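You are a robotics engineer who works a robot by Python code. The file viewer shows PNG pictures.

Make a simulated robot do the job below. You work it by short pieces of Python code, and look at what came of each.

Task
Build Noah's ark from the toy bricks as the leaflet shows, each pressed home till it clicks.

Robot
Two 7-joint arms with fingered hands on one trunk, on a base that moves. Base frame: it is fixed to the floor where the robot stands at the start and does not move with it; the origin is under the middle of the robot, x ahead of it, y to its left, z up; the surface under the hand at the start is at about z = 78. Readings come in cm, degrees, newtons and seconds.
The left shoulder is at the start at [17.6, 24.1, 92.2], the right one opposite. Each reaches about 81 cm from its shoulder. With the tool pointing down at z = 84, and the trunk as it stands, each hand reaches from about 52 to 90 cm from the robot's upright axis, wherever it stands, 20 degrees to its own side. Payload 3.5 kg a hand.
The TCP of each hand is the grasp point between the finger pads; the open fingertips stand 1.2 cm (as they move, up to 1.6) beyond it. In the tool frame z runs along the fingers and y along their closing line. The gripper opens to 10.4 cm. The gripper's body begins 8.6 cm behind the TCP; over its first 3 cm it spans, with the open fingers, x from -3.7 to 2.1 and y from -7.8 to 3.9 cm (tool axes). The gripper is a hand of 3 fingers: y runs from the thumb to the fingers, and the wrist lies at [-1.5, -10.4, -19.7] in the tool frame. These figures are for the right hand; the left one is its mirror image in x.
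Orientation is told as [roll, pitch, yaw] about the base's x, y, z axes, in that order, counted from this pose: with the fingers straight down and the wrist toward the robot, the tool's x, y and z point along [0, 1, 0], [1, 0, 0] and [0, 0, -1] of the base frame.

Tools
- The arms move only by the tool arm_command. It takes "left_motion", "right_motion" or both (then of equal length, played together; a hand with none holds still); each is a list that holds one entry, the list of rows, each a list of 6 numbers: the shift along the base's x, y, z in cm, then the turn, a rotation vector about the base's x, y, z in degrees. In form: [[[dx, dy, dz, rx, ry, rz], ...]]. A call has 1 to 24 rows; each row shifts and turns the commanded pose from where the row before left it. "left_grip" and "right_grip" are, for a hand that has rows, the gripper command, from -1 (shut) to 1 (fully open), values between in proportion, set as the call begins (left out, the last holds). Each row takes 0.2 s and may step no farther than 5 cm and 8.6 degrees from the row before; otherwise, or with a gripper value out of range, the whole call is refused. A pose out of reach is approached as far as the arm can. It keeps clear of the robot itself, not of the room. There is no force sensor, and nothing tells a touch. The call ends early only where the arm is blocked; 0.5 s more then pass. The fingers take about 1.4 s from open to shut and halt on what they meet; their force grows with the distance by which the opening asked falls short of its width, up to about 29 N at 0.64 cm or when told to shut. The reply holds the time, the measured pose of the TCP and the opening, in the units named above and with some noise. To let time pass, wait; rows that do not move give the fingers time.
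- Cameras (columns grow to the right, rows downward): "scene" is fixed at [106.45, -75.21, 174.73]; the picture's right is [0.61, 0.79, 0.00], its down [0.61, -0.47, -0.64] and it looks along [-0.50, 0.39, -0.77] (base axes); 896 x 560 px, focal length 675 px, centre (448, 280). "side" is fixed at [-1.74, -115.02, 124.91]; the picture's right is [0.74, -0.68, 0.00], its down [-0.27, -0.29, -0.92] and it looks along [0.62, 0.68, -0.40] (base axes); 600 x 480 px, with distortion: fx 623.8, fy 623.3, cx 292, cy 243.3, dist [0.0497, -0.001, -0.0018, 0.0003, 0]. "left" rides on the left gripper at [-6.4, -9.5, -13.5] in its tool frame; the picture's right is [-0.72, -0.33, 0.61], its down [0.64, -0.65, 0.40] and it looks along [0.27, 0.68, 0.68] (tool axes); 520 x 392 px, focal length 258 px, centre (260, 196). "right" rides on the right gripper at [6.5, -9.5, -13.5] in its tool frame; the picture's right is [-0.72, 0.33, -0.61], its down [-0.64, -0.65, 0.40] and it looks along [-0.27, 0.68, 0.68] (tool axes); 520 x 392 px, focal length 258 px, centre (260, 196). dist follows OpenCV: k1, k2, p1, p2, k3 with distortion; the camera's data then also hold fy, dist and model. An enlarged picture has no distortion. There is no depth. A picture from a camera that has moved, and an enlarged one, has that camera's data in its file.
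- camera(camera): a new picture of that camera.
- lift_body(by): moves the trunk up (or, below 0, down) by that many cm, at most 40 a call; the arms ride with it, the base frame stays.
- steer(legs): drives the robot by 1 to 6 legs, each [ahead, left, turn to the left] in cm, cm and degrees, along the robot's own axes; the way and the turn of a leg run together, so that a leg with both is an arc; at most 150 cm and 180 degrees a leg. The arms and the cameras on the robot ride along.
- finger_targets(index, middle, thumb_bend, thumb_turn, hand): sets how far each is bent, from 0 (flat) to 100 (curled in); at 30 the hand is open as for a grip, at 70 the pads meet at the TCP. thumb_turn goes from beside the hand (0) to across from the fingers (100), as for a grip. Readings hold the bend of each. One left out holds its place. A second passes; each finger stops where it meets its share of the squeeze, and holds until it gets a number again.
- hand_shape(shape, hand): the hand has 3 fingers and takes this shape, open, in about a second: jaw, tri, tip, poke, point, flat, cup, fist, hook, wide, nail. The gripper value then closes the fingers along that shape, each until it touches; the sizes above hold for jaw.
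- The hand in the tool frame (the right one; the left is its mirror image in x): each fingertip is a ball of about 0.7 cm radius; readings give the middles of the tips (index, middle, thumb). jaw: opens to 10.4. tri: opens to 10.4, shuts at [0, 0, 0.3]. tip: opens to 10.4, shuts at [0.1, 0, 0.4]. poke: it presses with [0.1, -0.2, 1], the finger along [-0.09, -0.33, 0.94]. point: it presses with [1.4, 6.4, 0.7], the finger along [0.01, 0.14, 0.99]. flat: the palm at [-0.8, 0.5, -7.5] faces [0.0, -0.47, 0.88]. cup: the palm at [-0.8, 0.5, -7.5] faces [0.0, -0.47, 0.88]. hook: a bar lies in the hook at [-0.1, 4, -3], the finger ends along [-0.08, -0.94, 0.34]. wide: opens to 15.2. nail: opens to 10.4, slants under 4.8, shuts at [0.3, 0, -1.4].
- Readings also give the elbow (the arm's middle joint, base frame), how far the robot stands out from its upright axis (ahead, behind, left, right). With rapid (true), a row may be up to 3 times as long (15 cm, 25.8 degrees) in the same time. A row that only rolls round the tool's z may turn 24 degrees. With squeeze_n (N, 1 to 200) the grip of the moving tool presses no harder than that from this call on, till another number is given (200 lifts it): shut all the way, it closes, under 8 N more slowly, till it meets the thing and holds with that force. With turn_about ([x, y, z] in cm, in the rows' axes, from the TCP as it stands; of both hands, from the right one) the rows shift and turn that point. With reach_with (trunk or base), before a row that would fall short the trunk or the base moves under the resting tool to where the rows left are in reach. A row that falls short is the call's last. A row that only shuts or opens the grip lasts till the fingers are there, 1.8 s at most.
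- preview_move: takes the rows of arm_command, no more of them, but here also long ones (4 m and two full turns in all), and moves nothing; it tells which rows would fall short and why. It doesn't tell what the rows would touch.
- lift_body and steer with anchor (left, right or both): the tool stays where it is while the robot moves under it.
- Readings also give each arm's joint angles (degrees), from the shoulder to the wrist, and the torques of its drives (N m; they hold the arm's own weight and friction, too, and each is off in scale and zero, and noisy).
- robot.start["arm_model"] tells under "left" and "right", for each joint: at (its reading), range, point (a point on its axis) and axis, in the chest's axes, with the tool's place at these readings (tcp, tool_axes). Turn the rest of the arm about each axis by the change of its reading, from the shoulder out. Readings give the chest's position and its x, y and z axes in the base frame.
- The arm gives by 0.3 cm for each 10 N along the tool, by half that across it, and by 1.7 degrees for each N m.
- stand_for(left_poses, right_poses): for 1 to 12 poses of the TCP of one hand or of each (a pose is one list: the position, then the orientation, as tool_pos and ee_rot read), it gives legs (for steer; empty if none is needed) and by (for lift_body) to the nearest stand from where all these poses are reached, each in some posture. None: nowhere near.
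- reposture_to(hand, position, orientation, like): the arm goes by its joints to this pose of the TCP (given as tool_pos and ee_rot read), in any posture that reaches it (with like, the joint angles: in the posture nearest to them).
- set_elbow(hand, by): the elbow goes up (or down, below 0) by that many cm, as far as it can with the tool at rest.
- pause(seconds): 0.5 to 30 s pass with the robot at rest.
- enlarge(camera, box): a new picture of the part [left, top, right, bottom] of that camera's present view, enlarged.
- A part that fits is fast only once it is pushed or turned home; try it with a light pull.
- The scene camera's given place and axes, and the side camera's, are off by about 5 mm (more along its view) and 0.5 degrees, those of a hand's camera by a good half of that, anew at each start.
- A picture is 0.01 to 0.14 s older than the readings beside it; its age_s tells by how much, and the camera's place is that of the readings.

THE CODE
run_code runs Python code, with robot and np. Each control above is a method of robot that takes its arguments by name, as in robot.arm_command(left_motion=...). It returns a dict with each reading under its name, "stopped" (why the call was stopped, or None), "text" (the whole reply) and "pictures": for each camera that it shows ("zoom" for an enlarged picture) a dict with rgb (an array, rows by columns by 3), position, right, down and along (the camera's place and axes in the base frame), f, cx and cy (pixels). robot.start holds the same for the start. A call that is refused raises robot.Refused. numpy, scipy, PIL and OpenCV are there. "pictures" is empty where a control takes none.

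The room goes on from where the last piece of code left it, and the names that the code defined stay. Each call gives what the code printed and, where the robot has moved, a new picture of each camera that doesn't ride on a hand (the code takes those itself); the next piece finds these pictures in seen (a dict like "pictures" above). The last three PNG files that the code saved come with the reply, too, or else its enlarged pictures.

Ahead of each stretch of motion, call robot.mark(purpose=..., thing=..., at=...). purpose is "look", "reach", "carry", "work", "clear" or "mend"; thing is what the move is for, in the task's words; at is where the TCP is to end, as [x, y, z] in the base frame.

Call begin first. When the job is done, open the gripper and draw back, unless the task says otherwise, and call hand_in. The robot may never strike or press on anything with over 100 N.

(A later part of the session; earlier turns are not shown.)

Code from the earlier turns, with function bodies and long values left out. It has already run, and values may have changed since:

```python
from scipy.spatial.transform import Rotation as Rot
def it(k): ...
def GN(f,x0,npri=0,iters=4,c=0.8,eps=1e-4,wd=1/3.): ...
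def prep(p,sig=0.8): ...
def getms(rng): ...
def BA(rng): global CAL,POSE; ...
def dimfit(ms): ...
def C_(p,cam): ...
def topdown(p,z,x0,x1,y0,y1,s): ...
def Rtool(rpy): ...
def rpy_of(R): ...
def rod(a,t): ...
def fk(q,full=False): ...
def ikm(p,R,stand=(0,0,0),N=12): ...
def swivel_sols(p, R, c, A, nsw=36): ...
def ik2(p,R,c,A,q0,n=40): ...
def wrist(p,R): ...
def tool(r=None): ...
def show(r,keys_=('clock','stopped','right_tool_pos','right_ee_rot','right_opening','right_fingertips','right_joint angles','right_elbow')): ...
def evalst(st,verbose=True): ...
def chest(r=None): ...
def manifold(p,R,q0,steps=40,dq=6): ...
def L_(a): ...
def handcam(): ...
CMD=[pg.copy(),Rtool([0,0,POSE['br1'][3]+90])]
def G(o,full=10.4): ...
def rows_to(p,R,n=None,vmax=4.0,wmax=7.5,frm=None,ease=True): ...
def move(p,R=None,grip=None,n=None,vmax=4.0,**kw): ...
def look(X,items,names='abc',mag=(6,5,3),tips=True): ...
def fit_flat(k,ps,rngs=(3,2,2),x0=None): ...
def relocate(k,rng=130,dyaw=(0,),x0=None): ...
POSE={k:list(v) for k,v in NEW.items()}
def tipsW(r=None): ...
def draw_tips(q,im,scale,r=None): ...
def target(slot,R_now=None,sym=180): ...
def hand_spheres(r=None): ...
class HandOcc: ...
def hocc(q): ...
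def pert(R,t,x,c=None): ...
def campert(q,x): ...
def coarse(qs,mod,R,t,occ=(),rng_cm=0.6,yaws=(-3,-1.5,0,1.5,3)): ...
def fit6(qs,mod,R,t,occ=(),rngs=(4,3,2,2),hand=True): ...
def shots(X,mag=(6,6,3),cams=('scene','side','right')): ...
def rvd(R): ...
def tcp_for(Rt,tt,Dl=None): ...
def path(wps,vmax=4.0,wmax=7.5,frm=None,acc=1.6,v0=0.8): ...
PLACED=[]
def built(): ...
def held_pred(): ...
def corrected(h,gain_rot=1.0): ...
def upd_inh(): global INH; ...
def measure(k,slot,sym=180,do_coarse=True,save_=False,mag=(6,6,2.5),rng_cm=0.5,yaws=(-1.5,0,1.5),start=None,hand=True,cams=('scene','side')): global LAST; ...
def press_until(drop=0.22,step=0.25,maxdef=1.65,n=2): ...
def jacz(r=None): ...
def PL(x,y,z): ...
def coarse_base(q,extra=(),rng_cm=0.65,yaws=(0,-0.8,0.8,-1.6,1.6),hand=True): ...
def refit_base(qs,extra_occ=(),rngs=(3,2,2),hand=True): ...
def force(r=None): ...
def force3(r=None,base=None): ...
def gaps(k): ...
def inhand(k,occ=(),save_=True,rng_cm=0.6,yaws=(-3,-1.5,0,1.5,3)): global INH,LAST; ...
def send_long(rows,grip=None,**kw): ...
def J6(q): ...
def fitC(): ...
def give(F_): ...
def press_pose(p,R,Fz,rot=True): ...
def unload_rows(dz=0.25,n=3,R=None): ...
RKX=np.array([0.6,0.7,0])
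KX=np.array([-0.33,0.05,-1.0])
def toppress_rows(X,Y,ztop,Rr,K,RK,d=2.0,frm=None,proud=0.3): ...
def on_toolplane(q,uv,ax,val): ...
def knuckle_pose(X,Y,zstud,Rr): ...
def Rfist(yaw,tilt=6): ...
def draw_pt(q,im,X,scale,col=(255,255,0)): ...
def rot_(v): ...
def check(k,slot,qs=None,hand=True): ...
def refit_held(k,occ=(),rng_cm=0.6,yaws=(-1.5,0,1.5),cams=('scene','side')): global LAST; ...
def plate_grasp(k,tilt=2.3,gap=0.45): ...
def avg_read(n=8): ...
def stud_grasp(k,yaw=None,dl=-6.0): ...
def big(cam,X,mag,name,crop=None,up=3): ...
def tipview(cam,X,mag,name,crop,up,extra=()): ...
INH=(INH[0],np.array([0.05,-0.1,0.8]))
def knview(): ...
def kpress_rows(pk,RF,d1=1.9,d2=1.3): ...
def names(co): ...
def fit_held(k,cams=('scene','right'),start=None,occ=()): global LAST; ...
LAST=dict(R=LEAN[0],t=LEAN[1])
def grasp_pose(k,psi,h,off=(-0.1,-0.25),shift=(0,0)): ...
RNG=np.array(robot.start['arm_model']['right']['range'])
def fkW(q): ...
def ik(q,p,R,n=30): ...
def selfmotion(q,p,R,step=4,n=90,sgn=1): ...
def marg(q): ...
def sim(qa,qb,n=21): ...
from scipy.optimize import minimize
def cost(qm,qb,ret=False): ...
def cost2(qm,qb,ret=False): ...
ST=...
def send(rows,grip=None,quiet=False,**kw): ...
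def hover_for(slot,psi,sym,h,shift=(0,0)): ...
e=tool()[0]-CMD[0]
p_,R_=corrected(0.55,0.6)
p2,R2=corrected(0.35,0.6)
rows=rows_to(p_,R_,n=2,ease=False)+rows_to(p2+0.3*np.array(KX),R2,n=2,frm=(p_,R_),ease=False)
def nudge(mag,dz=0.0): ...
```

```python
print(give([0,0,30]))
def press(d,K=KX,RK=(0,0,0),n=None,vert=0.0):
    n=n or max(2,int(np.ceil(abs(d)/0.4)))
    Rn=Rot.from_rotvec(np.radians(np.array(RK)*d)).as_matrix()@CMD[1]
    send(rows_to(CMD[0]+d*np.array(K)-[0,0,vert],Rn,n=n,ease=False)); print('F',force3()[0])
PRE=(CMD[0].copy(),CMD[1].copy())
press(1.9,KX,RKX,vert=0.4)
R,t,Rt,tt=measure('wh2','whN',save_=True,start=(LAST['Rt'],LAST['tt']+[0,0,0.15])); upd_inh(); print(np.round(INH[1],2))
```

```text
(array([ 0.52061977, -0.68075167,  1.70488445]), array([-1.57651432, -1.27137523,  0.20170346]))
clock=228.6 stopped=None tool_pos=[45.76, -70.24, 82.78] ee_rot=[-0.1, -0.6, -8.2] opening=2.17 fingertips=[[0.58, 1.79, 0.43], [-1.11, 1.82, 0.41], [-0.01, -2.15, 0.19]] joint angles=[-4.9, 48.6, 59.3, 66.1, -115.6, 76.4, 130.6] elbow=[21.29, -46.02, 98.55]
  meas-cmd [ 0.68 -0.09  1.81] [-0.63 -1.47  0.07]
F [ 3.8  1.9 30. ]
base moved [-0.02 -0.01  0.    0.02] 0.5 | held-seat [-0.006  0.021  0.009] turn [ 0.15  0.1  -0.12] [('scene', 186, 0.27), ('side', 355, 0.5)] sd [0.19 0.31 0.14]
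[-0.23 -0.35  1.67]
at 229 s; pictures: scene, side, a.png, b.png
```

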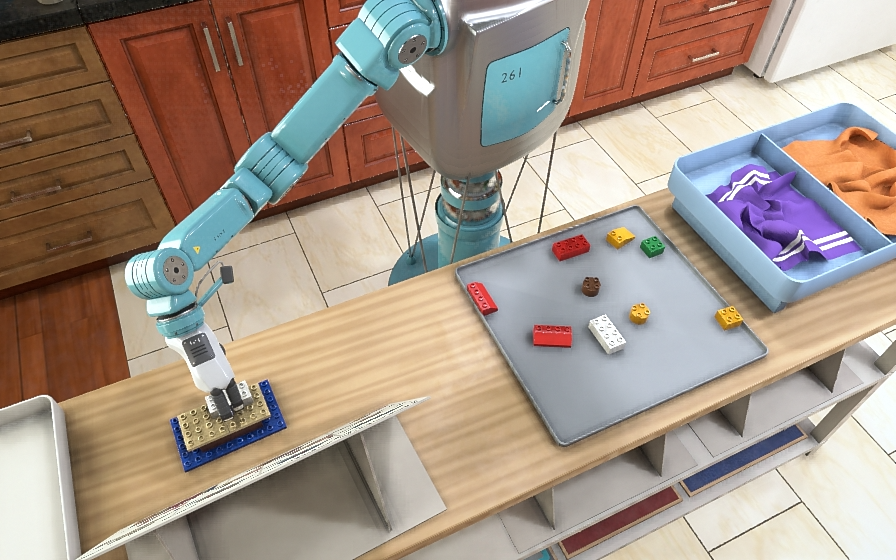

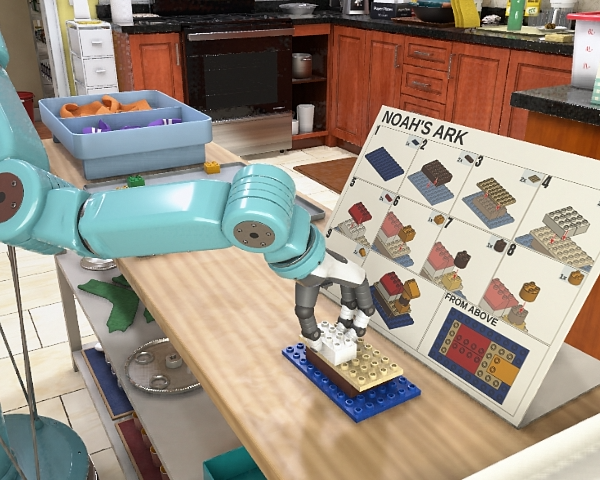

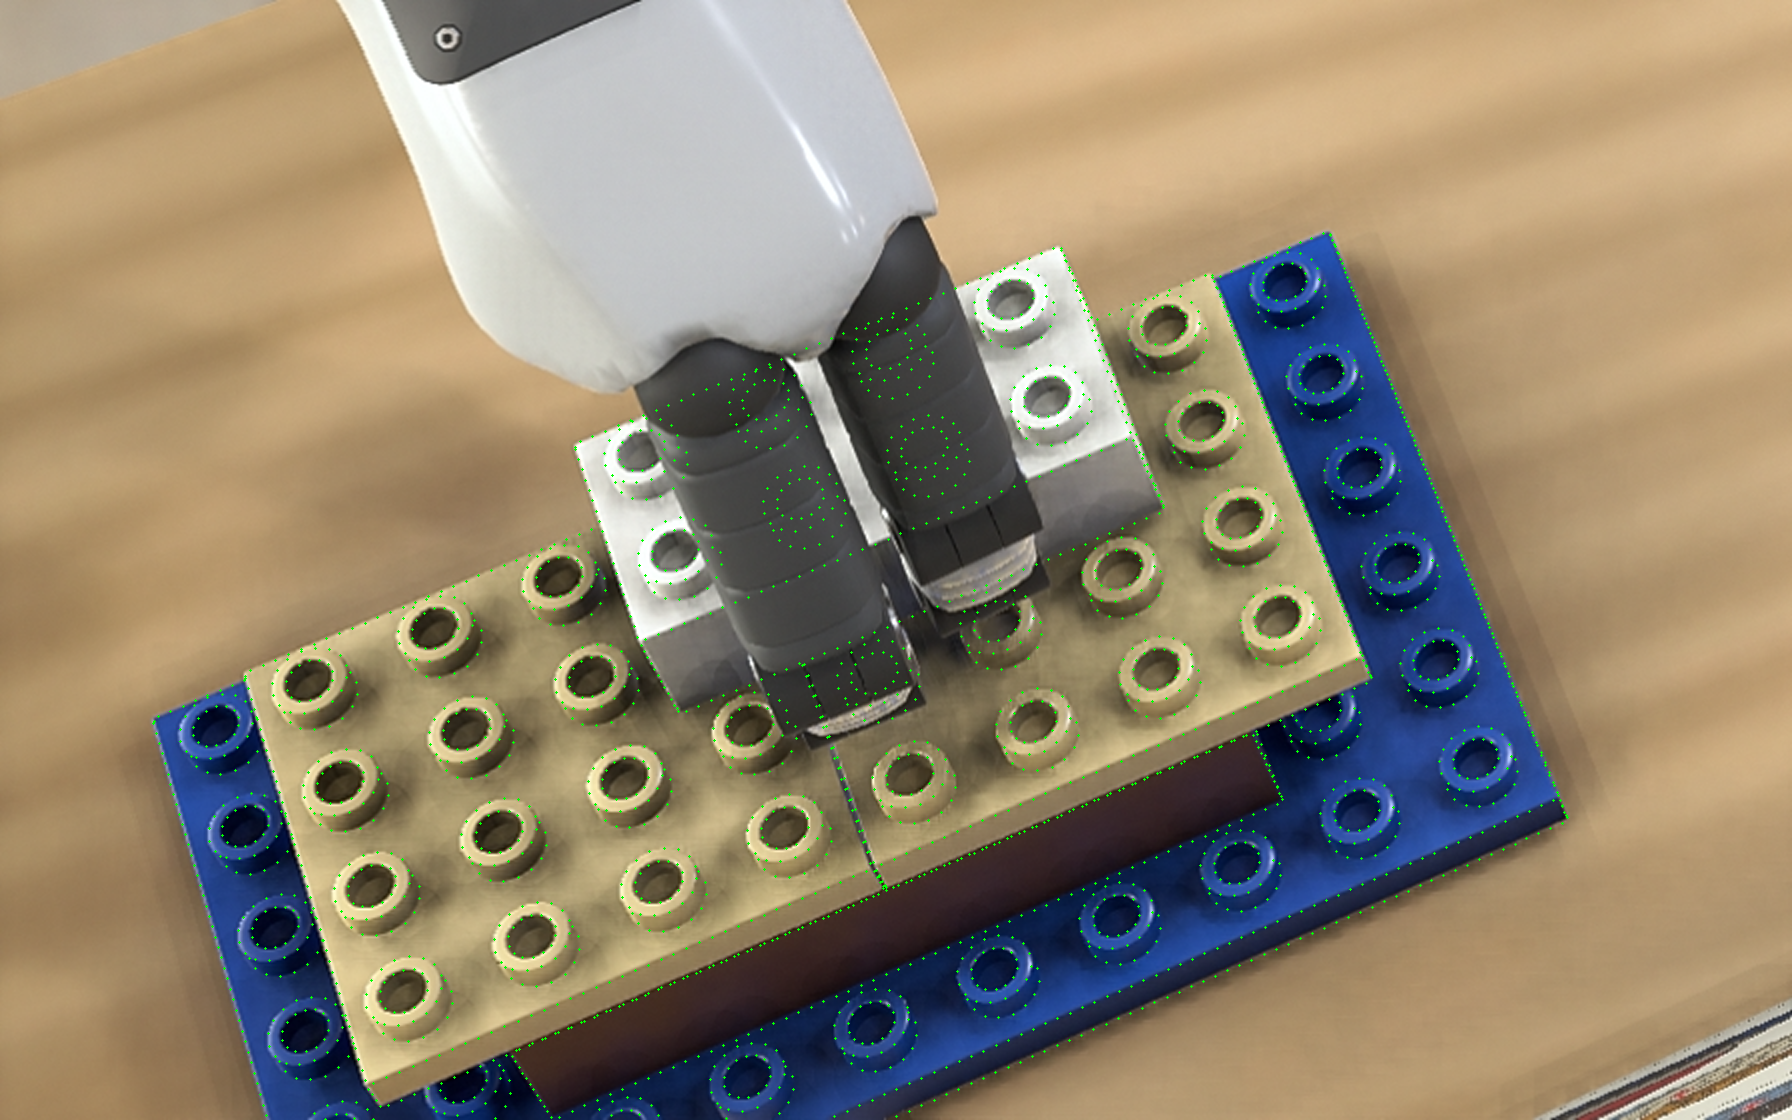

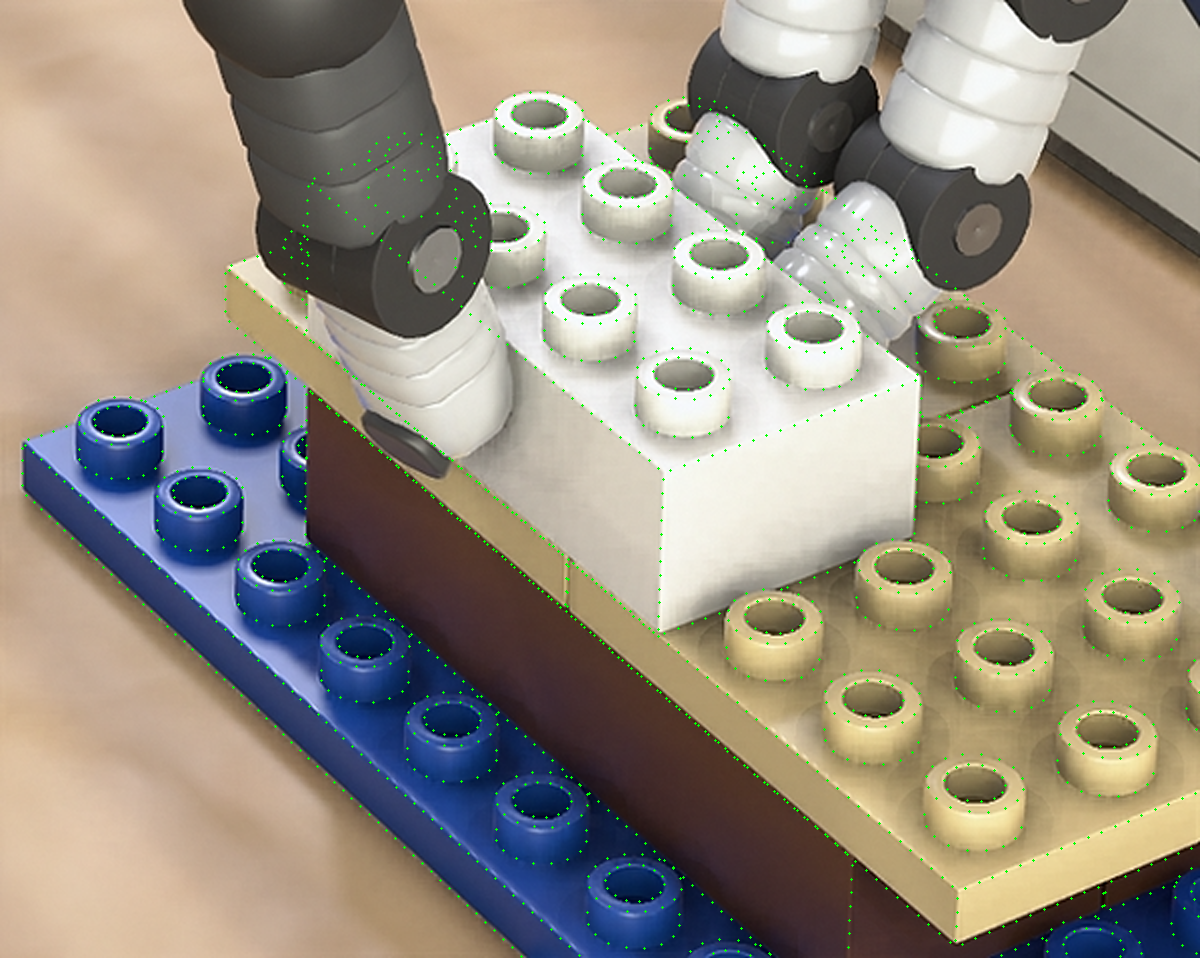

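```python
PLACED.append(('wh2','whN'))
x,err,sco,pic=relocate('wh1',rng=30,dyaw=(-2,0,2)); print(np.round(x,2),err,sco); POSE['wh1']=x
pg,Rg=grasp_pose('wh1',POSE['wh1'][3],2.0,off=(-0.15,-0.25))
pm,Rm=tool()
robot.mark(purpose='clear',thing='white 2x4 brick',at=L_(pm+[0,0,5]))
send(rows_to(pm+[-0.03,0.05,0.05],PRE[1],n=4,ease=False)); print(force3()[0])
send([[0]*6],G(4.6))
rows=path([(CMD[0]+[0,0,5],CMD[1]),((52,-44,88),Rtool([0,0,-10])),(pg+[-1.5,-1.5,7.0],Rg),(pg+[0,0,2.6],Rg)],vmax=4.5)
print(len(rows),robot.preview_move(right_motion=[rows])['text'])
```

```text
[ 71.86 -13.19  78.17 -13.19] 0.2513427412086985 5.196987439846275
clock=229.9 stopped=None tool_pos=[45.61, -70.21, 82.91] ee_rot=[-0.6, -0.8, -8.5] opening=2.13 fingertips=[[0.58, 1.79, 0.43], [-1.11, 1.82, 0.41], [-0.01, -2.15, 0.19]] joint angles=[-6.0, 47.7, 60.1, 68.6, -116.0, 76.5, 131.8] elbow=[20.69, -46.2, 98.64]
  meas-cmd [-0.12 -0.02  0.08] [-0.02 -0.27 -0.23]
[ 0.9 -1.9  2.9]
clock=231.5 stopped=None tool_pos=[45.63, -70.18, 82.74] ee_rot=[-0.5, -0.6, -8.4] opening=4.77 fingertips=[[0.56, 2.99, 0.37], [-1.06, 3.1, 0.33], [0.03, -3.04, 0.27]] joint angles=[-5.8, 47.7, 59.9, 68.4, -116.1, 76.5, 131.7] elbow=[21.06, -45.88, 98.3]
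  meas-cmd [-0.1   0.01 -0.09] [ 0.11 -0.09 -0.13]
19 right hand would fall short: row 11, 12, 13, 14, 15, 16, 17, 19 (row 11: joint 5, 7 at its end (1 is at the shoulder); short by 0.8 cm and 0.0 degrees; another posture of the arm reaches the last pose; with reach_with the robot looks for a place from which the rows are in reach)
right fingertips at the last pose, as now bent (base frame): [[74.9, -13.4, 82.4], [74.6, -15.0, 82.4], [68.9, -12.6, 82.5]]
at 232 s; pictures: scene, side, 721_zoom.png
```

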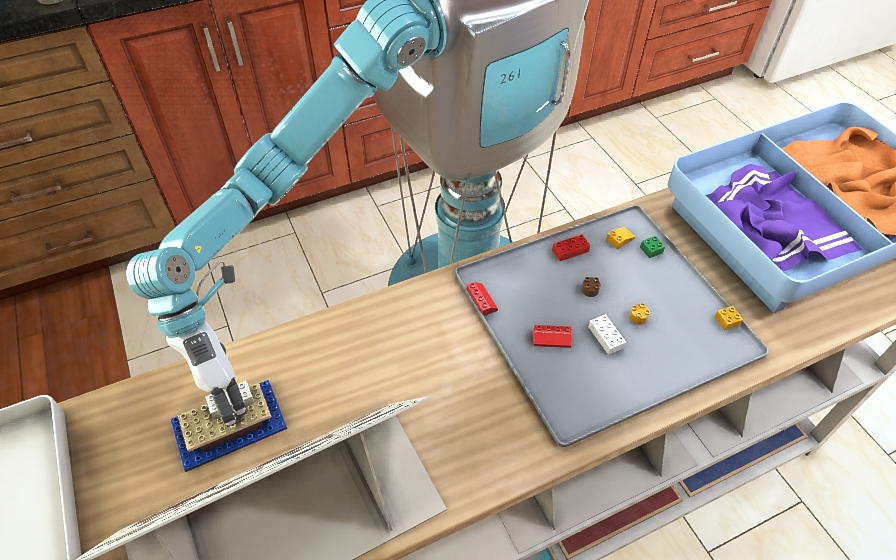

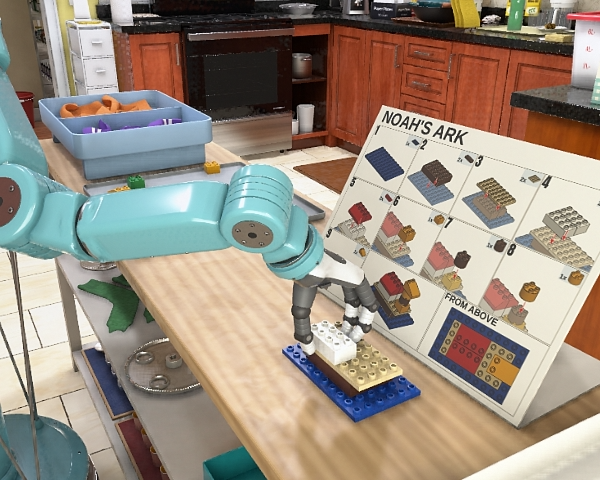

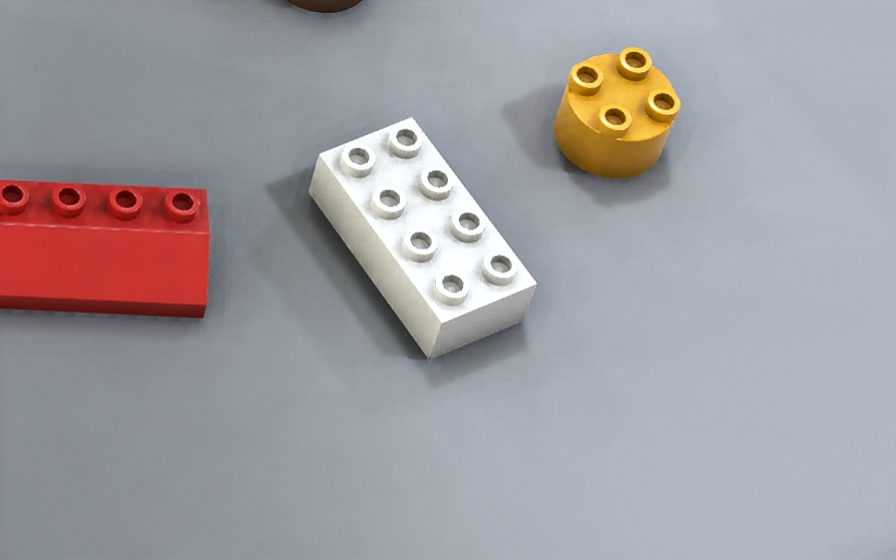

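```python
def manifold(p,R,seed=None,step=10):
    seeds=[seed] if seed is not None else [np.array(ST['right_joint angles']),np.array([60,25,-40,80,-110,65,140.]),np.array([30,50,0,120,-100,70,140.])]
    for s in seeds:
        q0_,e=ik(s,p,R,60)
        if e<1e-4: break
    else: return []
    S=selfmotion(q0_,p,R,step=step,n=30,sgn=1)[::-1]+selfmotion(q0_,p,R,step=step,n=30,sgn=-1)[1:]
    return S
def report(p,psi,every=3):
    S=manifold(p,Rtool([0,0,psi])); ok=[s for s in S if marg(s)>2]
    print(np.round(p,1),psi,'n ok',len(ok))
    for s in ok[::every]: print('    ',np.round(s),np.round(fkW(s)[2]),round(marg(s)))
report((52,-44,88),-10); report((58,-32,88),-10); report(pg,-13.2); report((58,-32,88),20)
```

```text
[ 52 -44  88] -10 n ok 4
     [  20.    5.   54.  131. -159.  112.  148.] [ 31. -27.  88.] 3
     [   6.   16.   47.  131. -146.  104.  166.] [ 25. -32.  88.] 6
[ 58 -32  88] -10 n ok 0
[ 72.  -13.3  80.3] -13.2 n ok 0
[ 58 -32  88] 20 n ok 5
     [  18.    7.   31.  129. -148.  112.  149.] [ 32. -27.  88.] 3
     [  10.   23.   23.  129. -136.  100.  165.] [ 27. -35.  90.] 7
at 232 s; pictures: none, as the robot has not moved
```

```python
def wrap(q):
    q=np.array(q,float); c=RNG.mean(1); return (q-c+180)%360-180+c
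def allpost(p,R,step=12):
    S=manifold(p,R,step=step)
    if not S: return {}
    # cover the full elbow circle
    S=selfmotion(S[0],p,R,step=step,n=int(1100/step))
    out={}
    for s in S:
        for sh in (0,1):
            for wr in (0,1):
                q=s.copy()
                if sh: q[0]+=180; q[1]=180-q[1]; q[2]+=180
                if wr: q[4]+=180; q[5]=-q[5]; q[6]+=180
                q=wrap(q)
                if marg(q)>-12:
                    q,e=ik(q,p,R,8)
                    if e<1e-4 and marg(q)>2: out.setdefault(('up' if q[1]>90 else 'dn','w+' if q[5]>0 else 'w-'),[]).append(q)
    return out
def rep(p,psi):
    o=allpost(p,Rtool([0,0,psi])); print(np.round(p,1),psi)
    for k,v in o.items():
        v=sorted(v,key=lambda s:fkW(s)[2][2]); b=max(v,key=marg)
        print('   ',k,len(v),'elbow z',round(fkW(v[0])[2][2]),round(fkW(v[-1])[2][2]),'best',np.round(b),np.round(fkW(b)[2]),round(marg(b)))
rep(pg,-13.2); rep(pg,76.8); rep((58,-32,88),-10); rep((48.7,-71,83),-100);rep((48.7,-71,83),-10);rep((48.7,-71,83),80)
```

```text
[ 72.  -13.3  80.3] -13.2
    ('dn', 'w+') 25 elbow z 90 122 best [  97.   29. -120.   99. -139.   64.  -73.] [ 52. -34. 114.] 25
    ('dn', 'w-') 42 elbow z 89 122 best [  86.   33. -104.   99.   35.  -71.   97.] [ 50. -36. 110.] 43
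[ 72.  -13.3  80.3] 76.8
    ('dn', 'w+') 46 elbow z 94 118 best [ 84.  37. -98.  74. -65.  44. 124.] [ 49. -38. 110.] 48
    ('dn', 'w-') 49 elbow z 94 117 best [ 75.  37. -82.  74. 103. -52. -53.] [ 48. -38. 107.] 60
[ 58 -32  88] -10
    ('up', 'w-') 22 elbow z 117 133 best [-29. 135.  -5. 137.  16. -41. 131.] [ 40. -43. 132.] 7
    ('up', 'w+') 18 elbow z 117 130 best [ -47.   99.   31.  137. -145.   59.  -96.] [ 31. -51. 118.] 7
    ('dn', 'w+') 37 elbow z 89 128 best [   5.   35.    9.  137. -154.   96. -153.] [ 26. -40.  92.] 7
    ('dn', 'w-') 43 elbow z 87 128 best [  4.  65.  -6. 137.  35. -79.  55.] [ 26. -49. 104.] 7
[ 48.7 -71.   83. ] -100
    ('dn', 'w+') 32 elbow z 94 125 best [ -27.   80.   19.   81. -134.   73.  -81.] [ 24. -52. 112.] 30
    ('dn', 'w-') 44 elbow z 94 125 best [ 52.  17.  73.  81. -49. -71.  17.] [ 44. -34.  97.] 40
    ('up', 'w+') 56 elbow z 115 125 best [ -13.   99.  -19.   81. -117.   57.  -68.] [ 28. -52. 119.] 47
    ('up', 'w-') 54 elbow z 115 125 best [  5.  95. -31.  81.  59. -62. 109.] [ 27. -52. 118.] 52
[ 48.7 -71.   83. ] -10
    ('up', 'w+') 48 elbow z 103 121 best [ 55.  98. -91.  62. -16.  30. 111.] [ 23. -52. 118.] 49
    ('up', 'w-') 40 elbow z 103 122 best [ -33.  109.  -41.   62. -129.  -37. -107.] [ 31. -51. 121.] 33
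    ('dn', 'w+') 63 elbow z 97 121 best [   2.   51.   54.   62. -119.   75.  134.] [ 24. -47. 100.] 38
    ('dn', 'w-') 72 elbow z 97 122 best [-12.  58.  47.  62.  78. -64. -42.] [ 21. -49. 103.] 51
[ 48.7 -71.   83. ] 80
at 232 s; pictures: none, as the robot has not moved
```

```python
LA=np.array([59.7,-50.3,78.]); LU=np.array([53.3,-91.5,78])-LA; LV=np.array([74.3,-52.8,104.])-LA
HP=np.array([[0,5.5,0.5],[0,-5.5,0.5],[0,7,-4],[0,-7,-4],[2,4,-9],[-3.5,4,-9],[2,-8,-9],[-3.5,-8,-9],[7.5,-9.5,-13.5],[-1.5,-10.4,-19.7]])
def leafd(X):
    X=np.atleast_2d(X)-LA; u=np.clip(X@LU/(LU@LU),0,1); v=np.clip(X@LV/(LV@LV),0,1); return np.linalg.norm(X-u[:,None]*LU-v[:,None]*LV,axis=1)
def sim2(qa,qb,n=13):
    P=[];T=[];C=[];Z=[]
    for s in np.linspace(0,1,n):
        p_,R_,e=fkW(qa+(qb-qa)*s); H=HP@R_.T+p_; P.append(p_); T.append(np.degrees(np.arccos(np.clip(-R_[2,2],-1,1))))
        d=leafd(np.vstack([H,(H[-1]+e)/2])); d[-2:]-=4; C.append(d.min()); Z.append(H[:,2].min())
    P=np.array(P); d=P[-1]-P[0]; u=np.clip((P-P[0])@d/(d@d+1e-9),0,1); dev=np.linalg.norm(P-P[0]-u[:,None]*d,axis=1)
    return P,np.array(T),dev,np.array(C),np.array(Z)
qn=np.array(ST['right_joint angles']); pl=CMD[0]+[-1,2,7]; ql,e=ik(qn,pl,CMD[1]); print(np.round(ql))
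hov=pg+[-1,-1,8]
TB=sorted(allpost(hov,Rg)[('dn','w-')],key=lambda s:s[2])
for s in TB[::4]:
    P,T,dev,C,Z=sim2(ql,s); print(np.round(s),'dev',round(dev.max(),1),'zmin',round(Z.min(),1),'tilt',round(T.max()),'leaf',round(C.min(),1),np.round(P[6]))
```

```text
[ -11.   49.   67.   82. -115.   86.  141.]
[ 126.   20. -144.  109.   56.  -50.  119.] dev 36.8 zmin 87.8 tilt 83 leaf 2.5 [ 75.  -3. 118.]
[ 117.   29. -131.  109.   53.  -61.  110.] dev 32.7 zmin 87.8 tilt 82 leaf 2.9 [ 79. -11. 118.]
[ 106.   35. -116.  109.   48.  -70.  101.] dev 31.2 zmin 87.8 tilt 82 leaf 1.3 [ 82. -19. 117.]
[  93.   38. -100.  109.   43.  -78.   93.] dev 31.5 zmin 87.8 tilt 81 leaf 0.3 [ 83. -26. 116.]
[ 80.  39. -84. 109.  38. -85.  85.] dev 31.6 zmin 87.8 tilt 80 leaf 0.7 [ 83. -33. 114.]
[ 68.  36. -68. 109.  31. -92.  76.] dev 31.2 zmin 87.8 tilt 79 leaf 1.2 [ 82. -39. 112.]
[ 57.  31. -53. 109.  23. -97.  66.] dev 30.1 zmin 87.8 tilt 77 leaf 0.5 [ 81. -44. 110.]
[  47.   23.  -40.  109.   13. -101.   54.] dev 28.2 zmin 87.8 tilt 75 leaf 0.4 [ 79. -49. 107.]
[  35.    2.  -18.  109.   -9. -102.   27.] dev 23.1 zmin 86.5 tilt 70 leaf 0.2 [ 74. -56. 100.]
at 232 s; pictures: none, as the robot has not moved
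```

```python
def cost3(qm,qb,ret=False):
    A=sim2(ql,qm,9); B=sim2(qm,qb,9); P=np.vstack([A[0],B[0]])
    L=np.linalg.norm(np.diff(P,axis=0),axis=1).sum()
    c=L+0.3*max(A[1].max(),B[1].max())+8*max(0,86-min(A[4].min(),B[4].min()))+3*max(0,10-marg(qm))+2*max(0,max(A[2].max(),B[2].max())-11)+6*max(0,min(8.5,A[3][0])-min(A[3].min(),B[3].min()))
    return (A,B) if ret else c
out=[]
for qb in TB[0:24:6]:
  for x0 in (np.array([40,45,-20,115,-100,60,150.]),np.array([70,60,-80,125,-30,10,120.])):
    r=minimize(cost3,x0,args=(qb,),method='Nelder-Mead',options=dict(maxfev=700,initial_simplex=x0+np.vstack([np.zeros(7),15*np.eye(7)])))
    print(np.round(qb),np.round(r.x),round(r.fun,1)); out.append((r.fun,r.x,qb))
best=min(out,key=lambda o:o[0]); A,B=cost3(best[1],best[2],True)
for S in (A,B): print(np.round(np.c_[S[0],S[1],S[2],S[3],S[4]],1))
print(rpy_of(fkW(best[1])[1]),fkW(best[1])[2])
```

```text
[ 126.   20. -144.  109.   56.  -50.  119.] [-17. 119.   4.  89. -44.  85.  36.] 108.6
[ 126.   20. -144.  109.   56.  -50.  119.] [ 61.  86. -86.  86.  -0.  71.  41.] 123.8
[ 112.   32. -123.  109.   51.  -66.  105.] [-26. 121.   6.  90. -44.  90.  45.] 94.9
[ 112.   32. -123.  109.   51.  -66.  105.] [ 24. 112. -42. 114.  17.  56.  32.] 111.8
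[  93.   38. -100.  109.   43.  -78.   93.] [-33.  86.  21.  91. -21.  71.  47.] 93.4
[  93.   38. -100.  109.   43.  -78.   93.] [ -1. 112. -21.  95.   4.  91.  45.] 102.7
[ 74.  38. -76. 109.  35. -89.  80.] [-47.  51.  45. 110. -18.  29.  69.] 90.4
[ 74.  38. -76. 109.  35. -89.  80.] [-14.  75.   1. 129.  42.  19.  39.] 112.0
[[ 44.7 -68.2  89.8   0.5   0.   11.3  89.3]
 [ 48.3 -65.6  91.    9.4   1.8   9.7  89.7]
 [ 51.4 -62.3  92.2  17.7   2.9   8.7  90.3]
 [ 53.8 -58.6  93.3  25.7   3.2   8.5  90.8]
 [ 55.6 -54.9  94.5  33.3   3.    8.8  91.4]
 [ 56.8 -51.6  95.4  40.1   2.6   9.6  91.9]
 [ 57.6 -48.9  96.   45.6   2.1  10.9  92.1]
 [ 57.9 -46.9  96.   49.2   1.3  10.8  91.8]
 [ 57.8 -45.6  95.1  50.2   0.   10.8  90.7]]
[[ 57.8 -45.6  95.1  50.2   0.   10.8  90.7]
 [ 62.8 -44.   93.4  53.1   4.1   8.5  88.7]
 [ 67.7 -40.3  91.4  53.1   7.3   8.6  87.1]
 [ 72.1 -34.3  89.8  50.9   9.   10.2  86.1]
 [ 75.  -26.9  88.8  46.8   8.7  17.1  86. ]
 [ 76.  -19.6  88.3  40.2   6.7  23.4  86.3]
 [ 75.  -14.2  87.9  30.3   4.1  24.6  86.6]
 [ 73.  -12.2  87.6  16.9   3.   26.6  86.9]
 [ 71.  -14.3  88.3   0.    0.   28.6  87.8]]
[-16.74455194 -48.05977658  32.86158777] [ 10.95176965 -46.67303354 105.40750854]
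at 232 s; pictures: none, as the robot has not moved
```

```python
def follow(q,wps,n=12):
    p0,R0_=fkW(q)[:2]; out=[]
    for p1,R1 in wps:
        rv=rvd(R1@R0_.T)
        for s in np.linspace(0,1,n+1)[1:]:
            q,e=ik(q,p0+(np.array(p1)-p0)*s,Rot.from_rotvec(np.radians(rv*s)).as_matrix()@R0_,6); out.append(q)
        p0,R0_=np.array(p1,float),R1
    return out
res=[]
for (x,y,z) in ((62,-30,94),(68,-26,94),(68,-20,94),(74,-22,94),(62,-22,98)):
  for psi in (30,55):
    for pit in (0,-25,-45):
        R1=Rtool([0,pit,psi]); Q=follow(ql,[((52,-44,90),Rtool([0,pit*0.4,10])),((x,y,z),R1)],6); m=min(marg(q) for q in Q); q1=Q[-1]
        for qb in TB[6::6]:
            P,T,dev,C,Z=sim2(q1,qb,9); res.append((round(dev.max(),1),round(Z.min(),1),round(C.min(),1),round(m),(x,y,z),psi,pit,np.round(q1),np.round(qb)))
res=[r for r in res if r[1]>84]; res.sort(key=lambda r:r[0])
for r in res[:14]: print(r)
```

```text
(np.float64(21.8), np.float64(87.8), np.float64(18.7), 16, (74, -22, 94), 30, -45, array([  19.,    9.,   17.,  110., -119.,   59.,  136.]), array([  40.,   13.,  -28.,  109.,    2., -102.,   41.]))
(np.float64(21.9), np.float64(87.8), np.float64(10.3), 17, (74, -22, 94), 55, -45, array([ 32.,  19.,  15.,  87., -93.,  76., 117.]), array([  40.,   13.,  -28.,  109.,    2., -102.,   41.]))
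(np.float64(22.8), np.float64(87.8), np.float64(18.5), 16, (68, -26, 94), 30, -45, array([  10.,   10.,   27.,  118., -111.,   64.,  134.]), array([  40.,   13.,  -28.,  109.,    2., -102.,   41.]))
(np.float64(23.3), np.float64(87.8), np.float64(23.4), 13, (68, -20, 94), 30, -45, array([   9.,    4.,   19.,  124., -121.,   61.,  138.]), array([  40.,   13.,  -28.,  109.,    2., -102.,   41.]))
(np.float64(23.8), np.float64(87.8), np.float64(11.4), 17, (68, -26, 94), 55, -45, array([ 22.,  22.,  23.,  97., -88.,  81., 119.]), array([  40.,   13.,  -28.,  109.,    2., -102.,   41.]))
(np.float64(23.9), np.float64(87.8), np.float64(25.1), 6, (62, -22, 98), 30, -45, array([   4.,    6.,   27.,  138., -116.,   69.,  145.]), array([  40.,   13.,  -28.,  109.,    2., -102.,   41.]))
(np.float64(24.1), np.float64(87.8), np.float64(15.0), 17, (68, -20, 94), 55, -45, array([ 20.,  16.,  18., 104., -94.,  77., 123.]), array([  40.,   13.,  -28.,  109.,    2., -102.,   41.]))
(np.float64(24.4), np.float64(87.8), np.float64(14.1), 15, (74, -22, 94), 55, -25, array([  39.,   29.,    0.,   91., -104.,   79.,  135.]), array([  40.,   13.,  -28.,  109.,    2., -102.,   41.]))
(np.float64(24.5), np.float64(87.8), np.float64(18.3), 16, (62, -30, 94), 30, -45, array([   3.,   10.,   39.,  123., -100.,   70.,  130.]), array([  40.,   13.,  -28.,  109.,    2., -102.,   41.]))
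(np.float64(24.9), np.float64(87.8), np.float64(19.6), 17, (62, -22, 98), 55, -45, array([ 13.,  19.,  26., 118., -89.,  81., 132.]), array([  40.,   13.,  -28.,  109.,    2., -102.,   41.]))
(np.float64(25.7), np.float64(87.8), np.float64(21.0), 7, (74, -22, 94), 30, -25, array([  29.,   23.,    3.,  111., -132.,   71.,  162.]), array([  40.,   13.,  -28.,  109.,    2., -102.,   41.]))
(np.float64(25.8), np.float64(87.8), np.float64(13.6), 17, (62, -30, 94), 55, -45, array([ 13.,  24.,  33., 102., -81.,  87., 118.]), array([  40.,   13.,  -28.,  109.,    2., -102.,   41.]))
(np.float64(25.8), np.float64(87.8), np.float64(10.3), 17, (74, -22, 94), 55, -45, array([ 32.,  19.,  15.,  87., -93.,  76., 117.]), array([ 57.,  31., -53., 109.,  23., -97.,  66.]))
(np.float64(25.9), np.float64(87.8), np.float64(14.6), 15, (68, -26, 94), 55, -25, array([ 27.,  33.,  11., 102., -98.,  82., 135.]), array([  40.,   13.,  -28.,  109.,    2., -102.,   41.]))
at 232 s; pictures: none, as the robot has not moved
```

```python
pl=CMD[0]+[-2,4,7]; ql,e=ik(qn,pl,CMD[1])
def cost3(qm,qb,ret=False):
    A=sim2(ql,qm,9); B=sim2(qm,qb,9); P=np.vstack([A[0],B[0]])
    L=np.linalg.norm(np.diff(P,axis=0),axis=1).sum()
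    c=L+0.3*max(A[1].max(),B[1].max())+8*max(0,86.5-min(A[4].min(),B[4].min()))+3*max(0,10-marg(qm))+2*max(0,max(A[2].max(),B[2].max())-10)+6*max(0,11.5-min(A[3].min(),B[3].min()))+1.0*max(0,abs(qm[1]-90)*-1+25)
    return (A,B) if ret else c
out=[]
for qb in TB[14:30:4]:
    x0=np.array([-47,51,45,110,-18,29,69.])
    for rep_ in range(2):
        r=minimize(cost3,x0,args=(qb,),method='Nelder-Mead',options=dict(maxfev=600,initial_simplex=x0+np.vstack([np.zeros(7),12*np.eye(7)]))); x0=r.x
    print(np.round(qb),np.round(r.x),round(r.fun,1)); out.append((r.fun,r.x,qb))
best=min(out,key=lambda o:o[0]); A,B=cost3(best[1],best[2],True)
for S in (A,B): print(np.round(np.c_[S[0],S[1],S[2],S[3],S[4]],1))
print(rpy_of(fkW(best[1])[1]),fkW(best[1])[2],fkW(best[2])[2])
```

```text
[ 87.  39. -92. 109.  41. -82.  89.] [-56.  64.  49. 103. -30.  61.  51.] 94.9
[ 74.  38. -76. 109.  35. -89.  80.] [-56.  52.  53. 112. -23.  43.  59.] 93.9
[ 62.  34. -61. 109.  27. -94.  71.] [-56.  36.  54. 125. -38.  28.  65.] 94.3
[ 52.  28. -47. 109.  18. -99.  60.] [-54.  19.  54. 134. -43.  23.  74.] 99.3
[[ 43.7 -66.2  89.8   0.5   0.   12.4  89.3]
 [ 46.2 -63.7  90.8   7.8   1.4  11.5  89.8]
 [ 48.5 -60.6  91.7  14.6   2.3  11.1  90.2]
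 [ 50.3 -57.   92.5  21.2   2.6  11.2  90.6]
 [ 51.7 -53.2  93.3  27.8   2.5  11.8  91. ]
 [ 52.7 -49.6  94.1  34.3   2.   13.3  91.4]
 [ 53.3 -46.4  94.8  40.3   1.3  14.2  91.7]
 [ 53.6 -43.8  95.3  45.4   0.7  14.1  91.9]
 [ 53.7 -41.9  95.3  49.    0.   14.4  91.6]]
[[ 53.7 -41.9  95.3  49.    0.   14.4  91.6]
 [ 59.6 -41.4  94.6  54.    4.7  11.1  90. ]
 [ 65.2 -39.1  93.   55.    8.2  12.1  88.3]
 [ 70.2 -34.3  91.3  53.   10.   11.6  87. ]
 [ 74.  -27.4  89.9  48.8   9.5  16.8  86.5]
 [ 75.6 -19.9  89.   42.1   6.9  23.2  86.6]
 [ 75.  -14.   88.3  32.    4.1  24.6  86.7]
 [ 73.1 -11.8  87.7  17.9   3.3  26.5  86.9]
 [ 71.  -14.3  88.3   0.    0.   28.6  87.8]]
[-33.29148534 -38.22790829  61.34481044] [  9.73292927 -47.1011352  108.14523205] [ 47.67303058 -38.21130391 106.74971013]
at 232 s; pictures: none, as the robot has not moved
```

```python
qM,qB=best[1],best[2]
robot.mark(purpose='clear',thing='white 2x4 brick',at=L_(pl))
send(path([(CMD[0]+[0,0,4],CMD[1]),(pl,CMD[1])],vmax=4.0),G(8.6))
def repost(q):
    global ST
    p_,R_,_=fkW(q); ST=robot.reposture_to(hand='right',position=L_(p_),orientation=L_(rpy_of(R_)),like=L_(q)); show(ST); CMD[0],CMD[1]=p_.copy(),R_.copy(); print(np.round(q,1))
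A=sim2(np.array(ST['right_joint angles']),qM,13); print('leaf',A[3].min(),'z',A[4].min(),'dev',A[2].max())
if A[3].min()>9 and A[4].min()>86:
    robot.mark(purpose='reach',thing='white 2x4 brick',at=L_(pg))
    repost(qM)
    B=sim2(np.array(ST['right_joint angles']),qB,13); print('leaf',B[3].min(),'z',B[4].min(),'dev',B[2].max())
    if B[3].min()>9 and B[4].min()>85: repost(qB)
print(ST['stopped'])
```

```text
clock=233.0 stopped=None tool_pos=[43.76, -66.15, 89.74] ee_rot=[-0.5, -0.5, -8.4] opening=8.58 fingertips=[[0.6, 5.0, 0.37], [-1.12, 5.0, 0.38], [-0.04, -5.08, 0.31]] joint angles=[-13.3, 44.8, 69.3, 89.0, -115.3, 87.5, 144.0] elbow=[17.63, -45.08, 98.58]
  meas-cmd [ 0.03  0.04 -0.09] [ 0.13  0.01 -0.13]
leaf 11.08091138217361 z 89.23123362201703 dev 2.601800213153941
clock=235.6 stopped=None tool_pos=[53.8, -41.94, 95.34] ee_rot=[-33.3, -38.2, 61.3] opening=8.58 fingertips=[[0.6, 5.0, 0.37], [-1.12, 5.0, 0.38], [-0.04, -5.08, 0.31]] joint angles=[-55.5, 51.7, 52.2, 112.3, -23.9, 43.2, 59.7] elbow=[9.86, -47.32, 107.75]
[-56.   51.8  52.5 112.3 -23.4  43.3  59.4]
leaf 10.820166381268615 z 86.6254876719659 dev 10.104011939011885
clock=240.0 stopped=None tool_pos=[71.0, -14.4, 88.31] ee_rot=[0.0, 0.0, -13.1] opening=8.58 fingertips=[[0.6, 5.0, 0.37], [-1.12, 5.0, 0.38], [-0.04, -5.08, 0.31]] joint angles=[73.1, 37.6, -74.5, 109.1, 33.9, -89.1, 79.5] elbow=[47.67, -38.01, 106.2]
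[ 74.2  38.  -76.  109.2  34.5 -88.5  80.5]
None
at 240 s; pictures: scene, side
```

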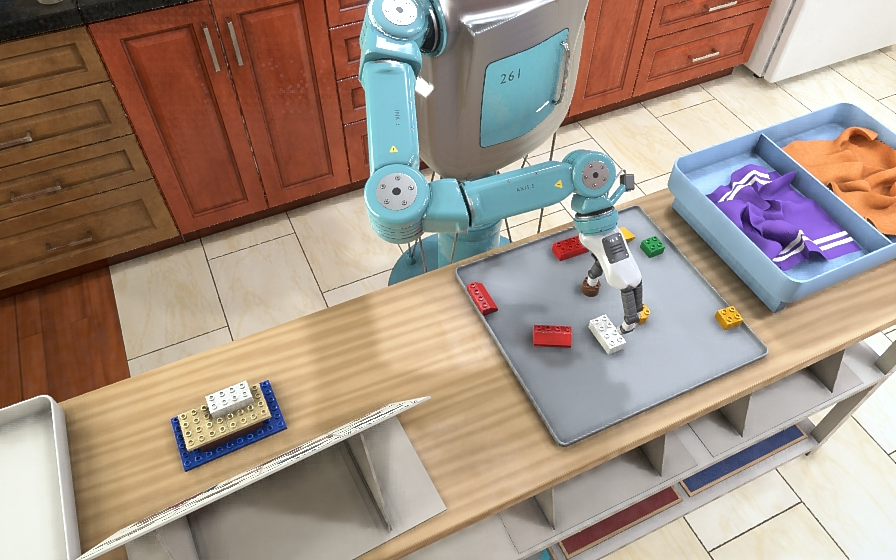

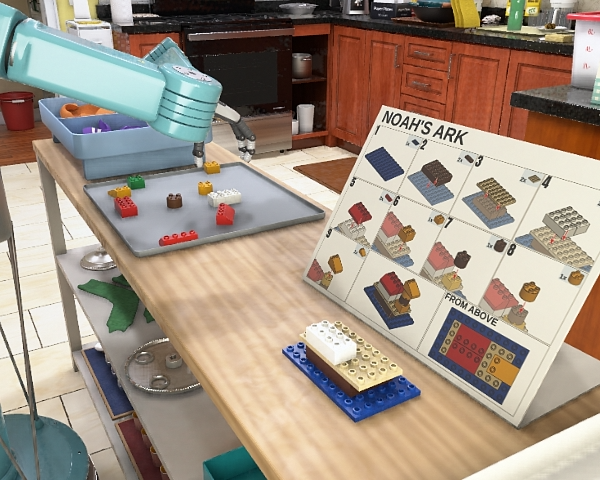

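```python
qs=shots(PL(0,0,3),(6,6,2.5),('scene','side')); refit_base(qs); print(np.round(POSE['base'],2))
for k,s in PLACED[2:]: check(k,s,qs)
print(pg)
send(path([(pg+[0,0,3.5],Rg),(pg,Rg)],vmax=3.5)); gaps('wh1')
qs=look(np.array(POSE['wh1'][:3])+[0,0,1.5],[it('wh1')],mag=(6,6,2.0))
```

```text
[ 46.89 -72.07  77.78  78.83]
tanB off seat [-0.01   0.004  0.006] turn [-0.04 -0.07 -0.04] [('scene', 728, 0.25), ('side', 698, 0.5)]
tanA off seat [ 0.013 -0.002  0.018] turn [ 0.25  0.07 -0.11] [('scene', 587, 0.25), ('side', 254, 0.49)]
whN off seat [0.004 0.007 0.013] turn [ 0.04 -0.01 -0.14] [('scene', 501, 0.26), ('side', 409, 0.49)]
[ 71.99133797 -13.27159856  80.29218859]
clock=241.2 stopped=None tool_pos=[72.02, -13.29, 80.25] ee_rot=[0.0, 0.1, -13.0] opening=8.58 fingertips=[[0.6, 5.0, 0.37], [-1.12, 5.0, 0.38], [-0.04, -5.08, 0.31]] joint angles=[66.7, 33.3, -79.3, 98.9, 26.0, -79.6, 81.7] elbow=[47.15, -36.16, 103.14]
  meas-cmd [ 0.03 -0.02 -0.04] [0.02 0.1  0.19]
tips in brick frame [[5.28, 0.76, 1.58], [5.29, -0.96, 1.57], [-4.8, 0.08, 1.66]]
at 241 s; pictures: scene, side, a.png, b.png, c.png
```

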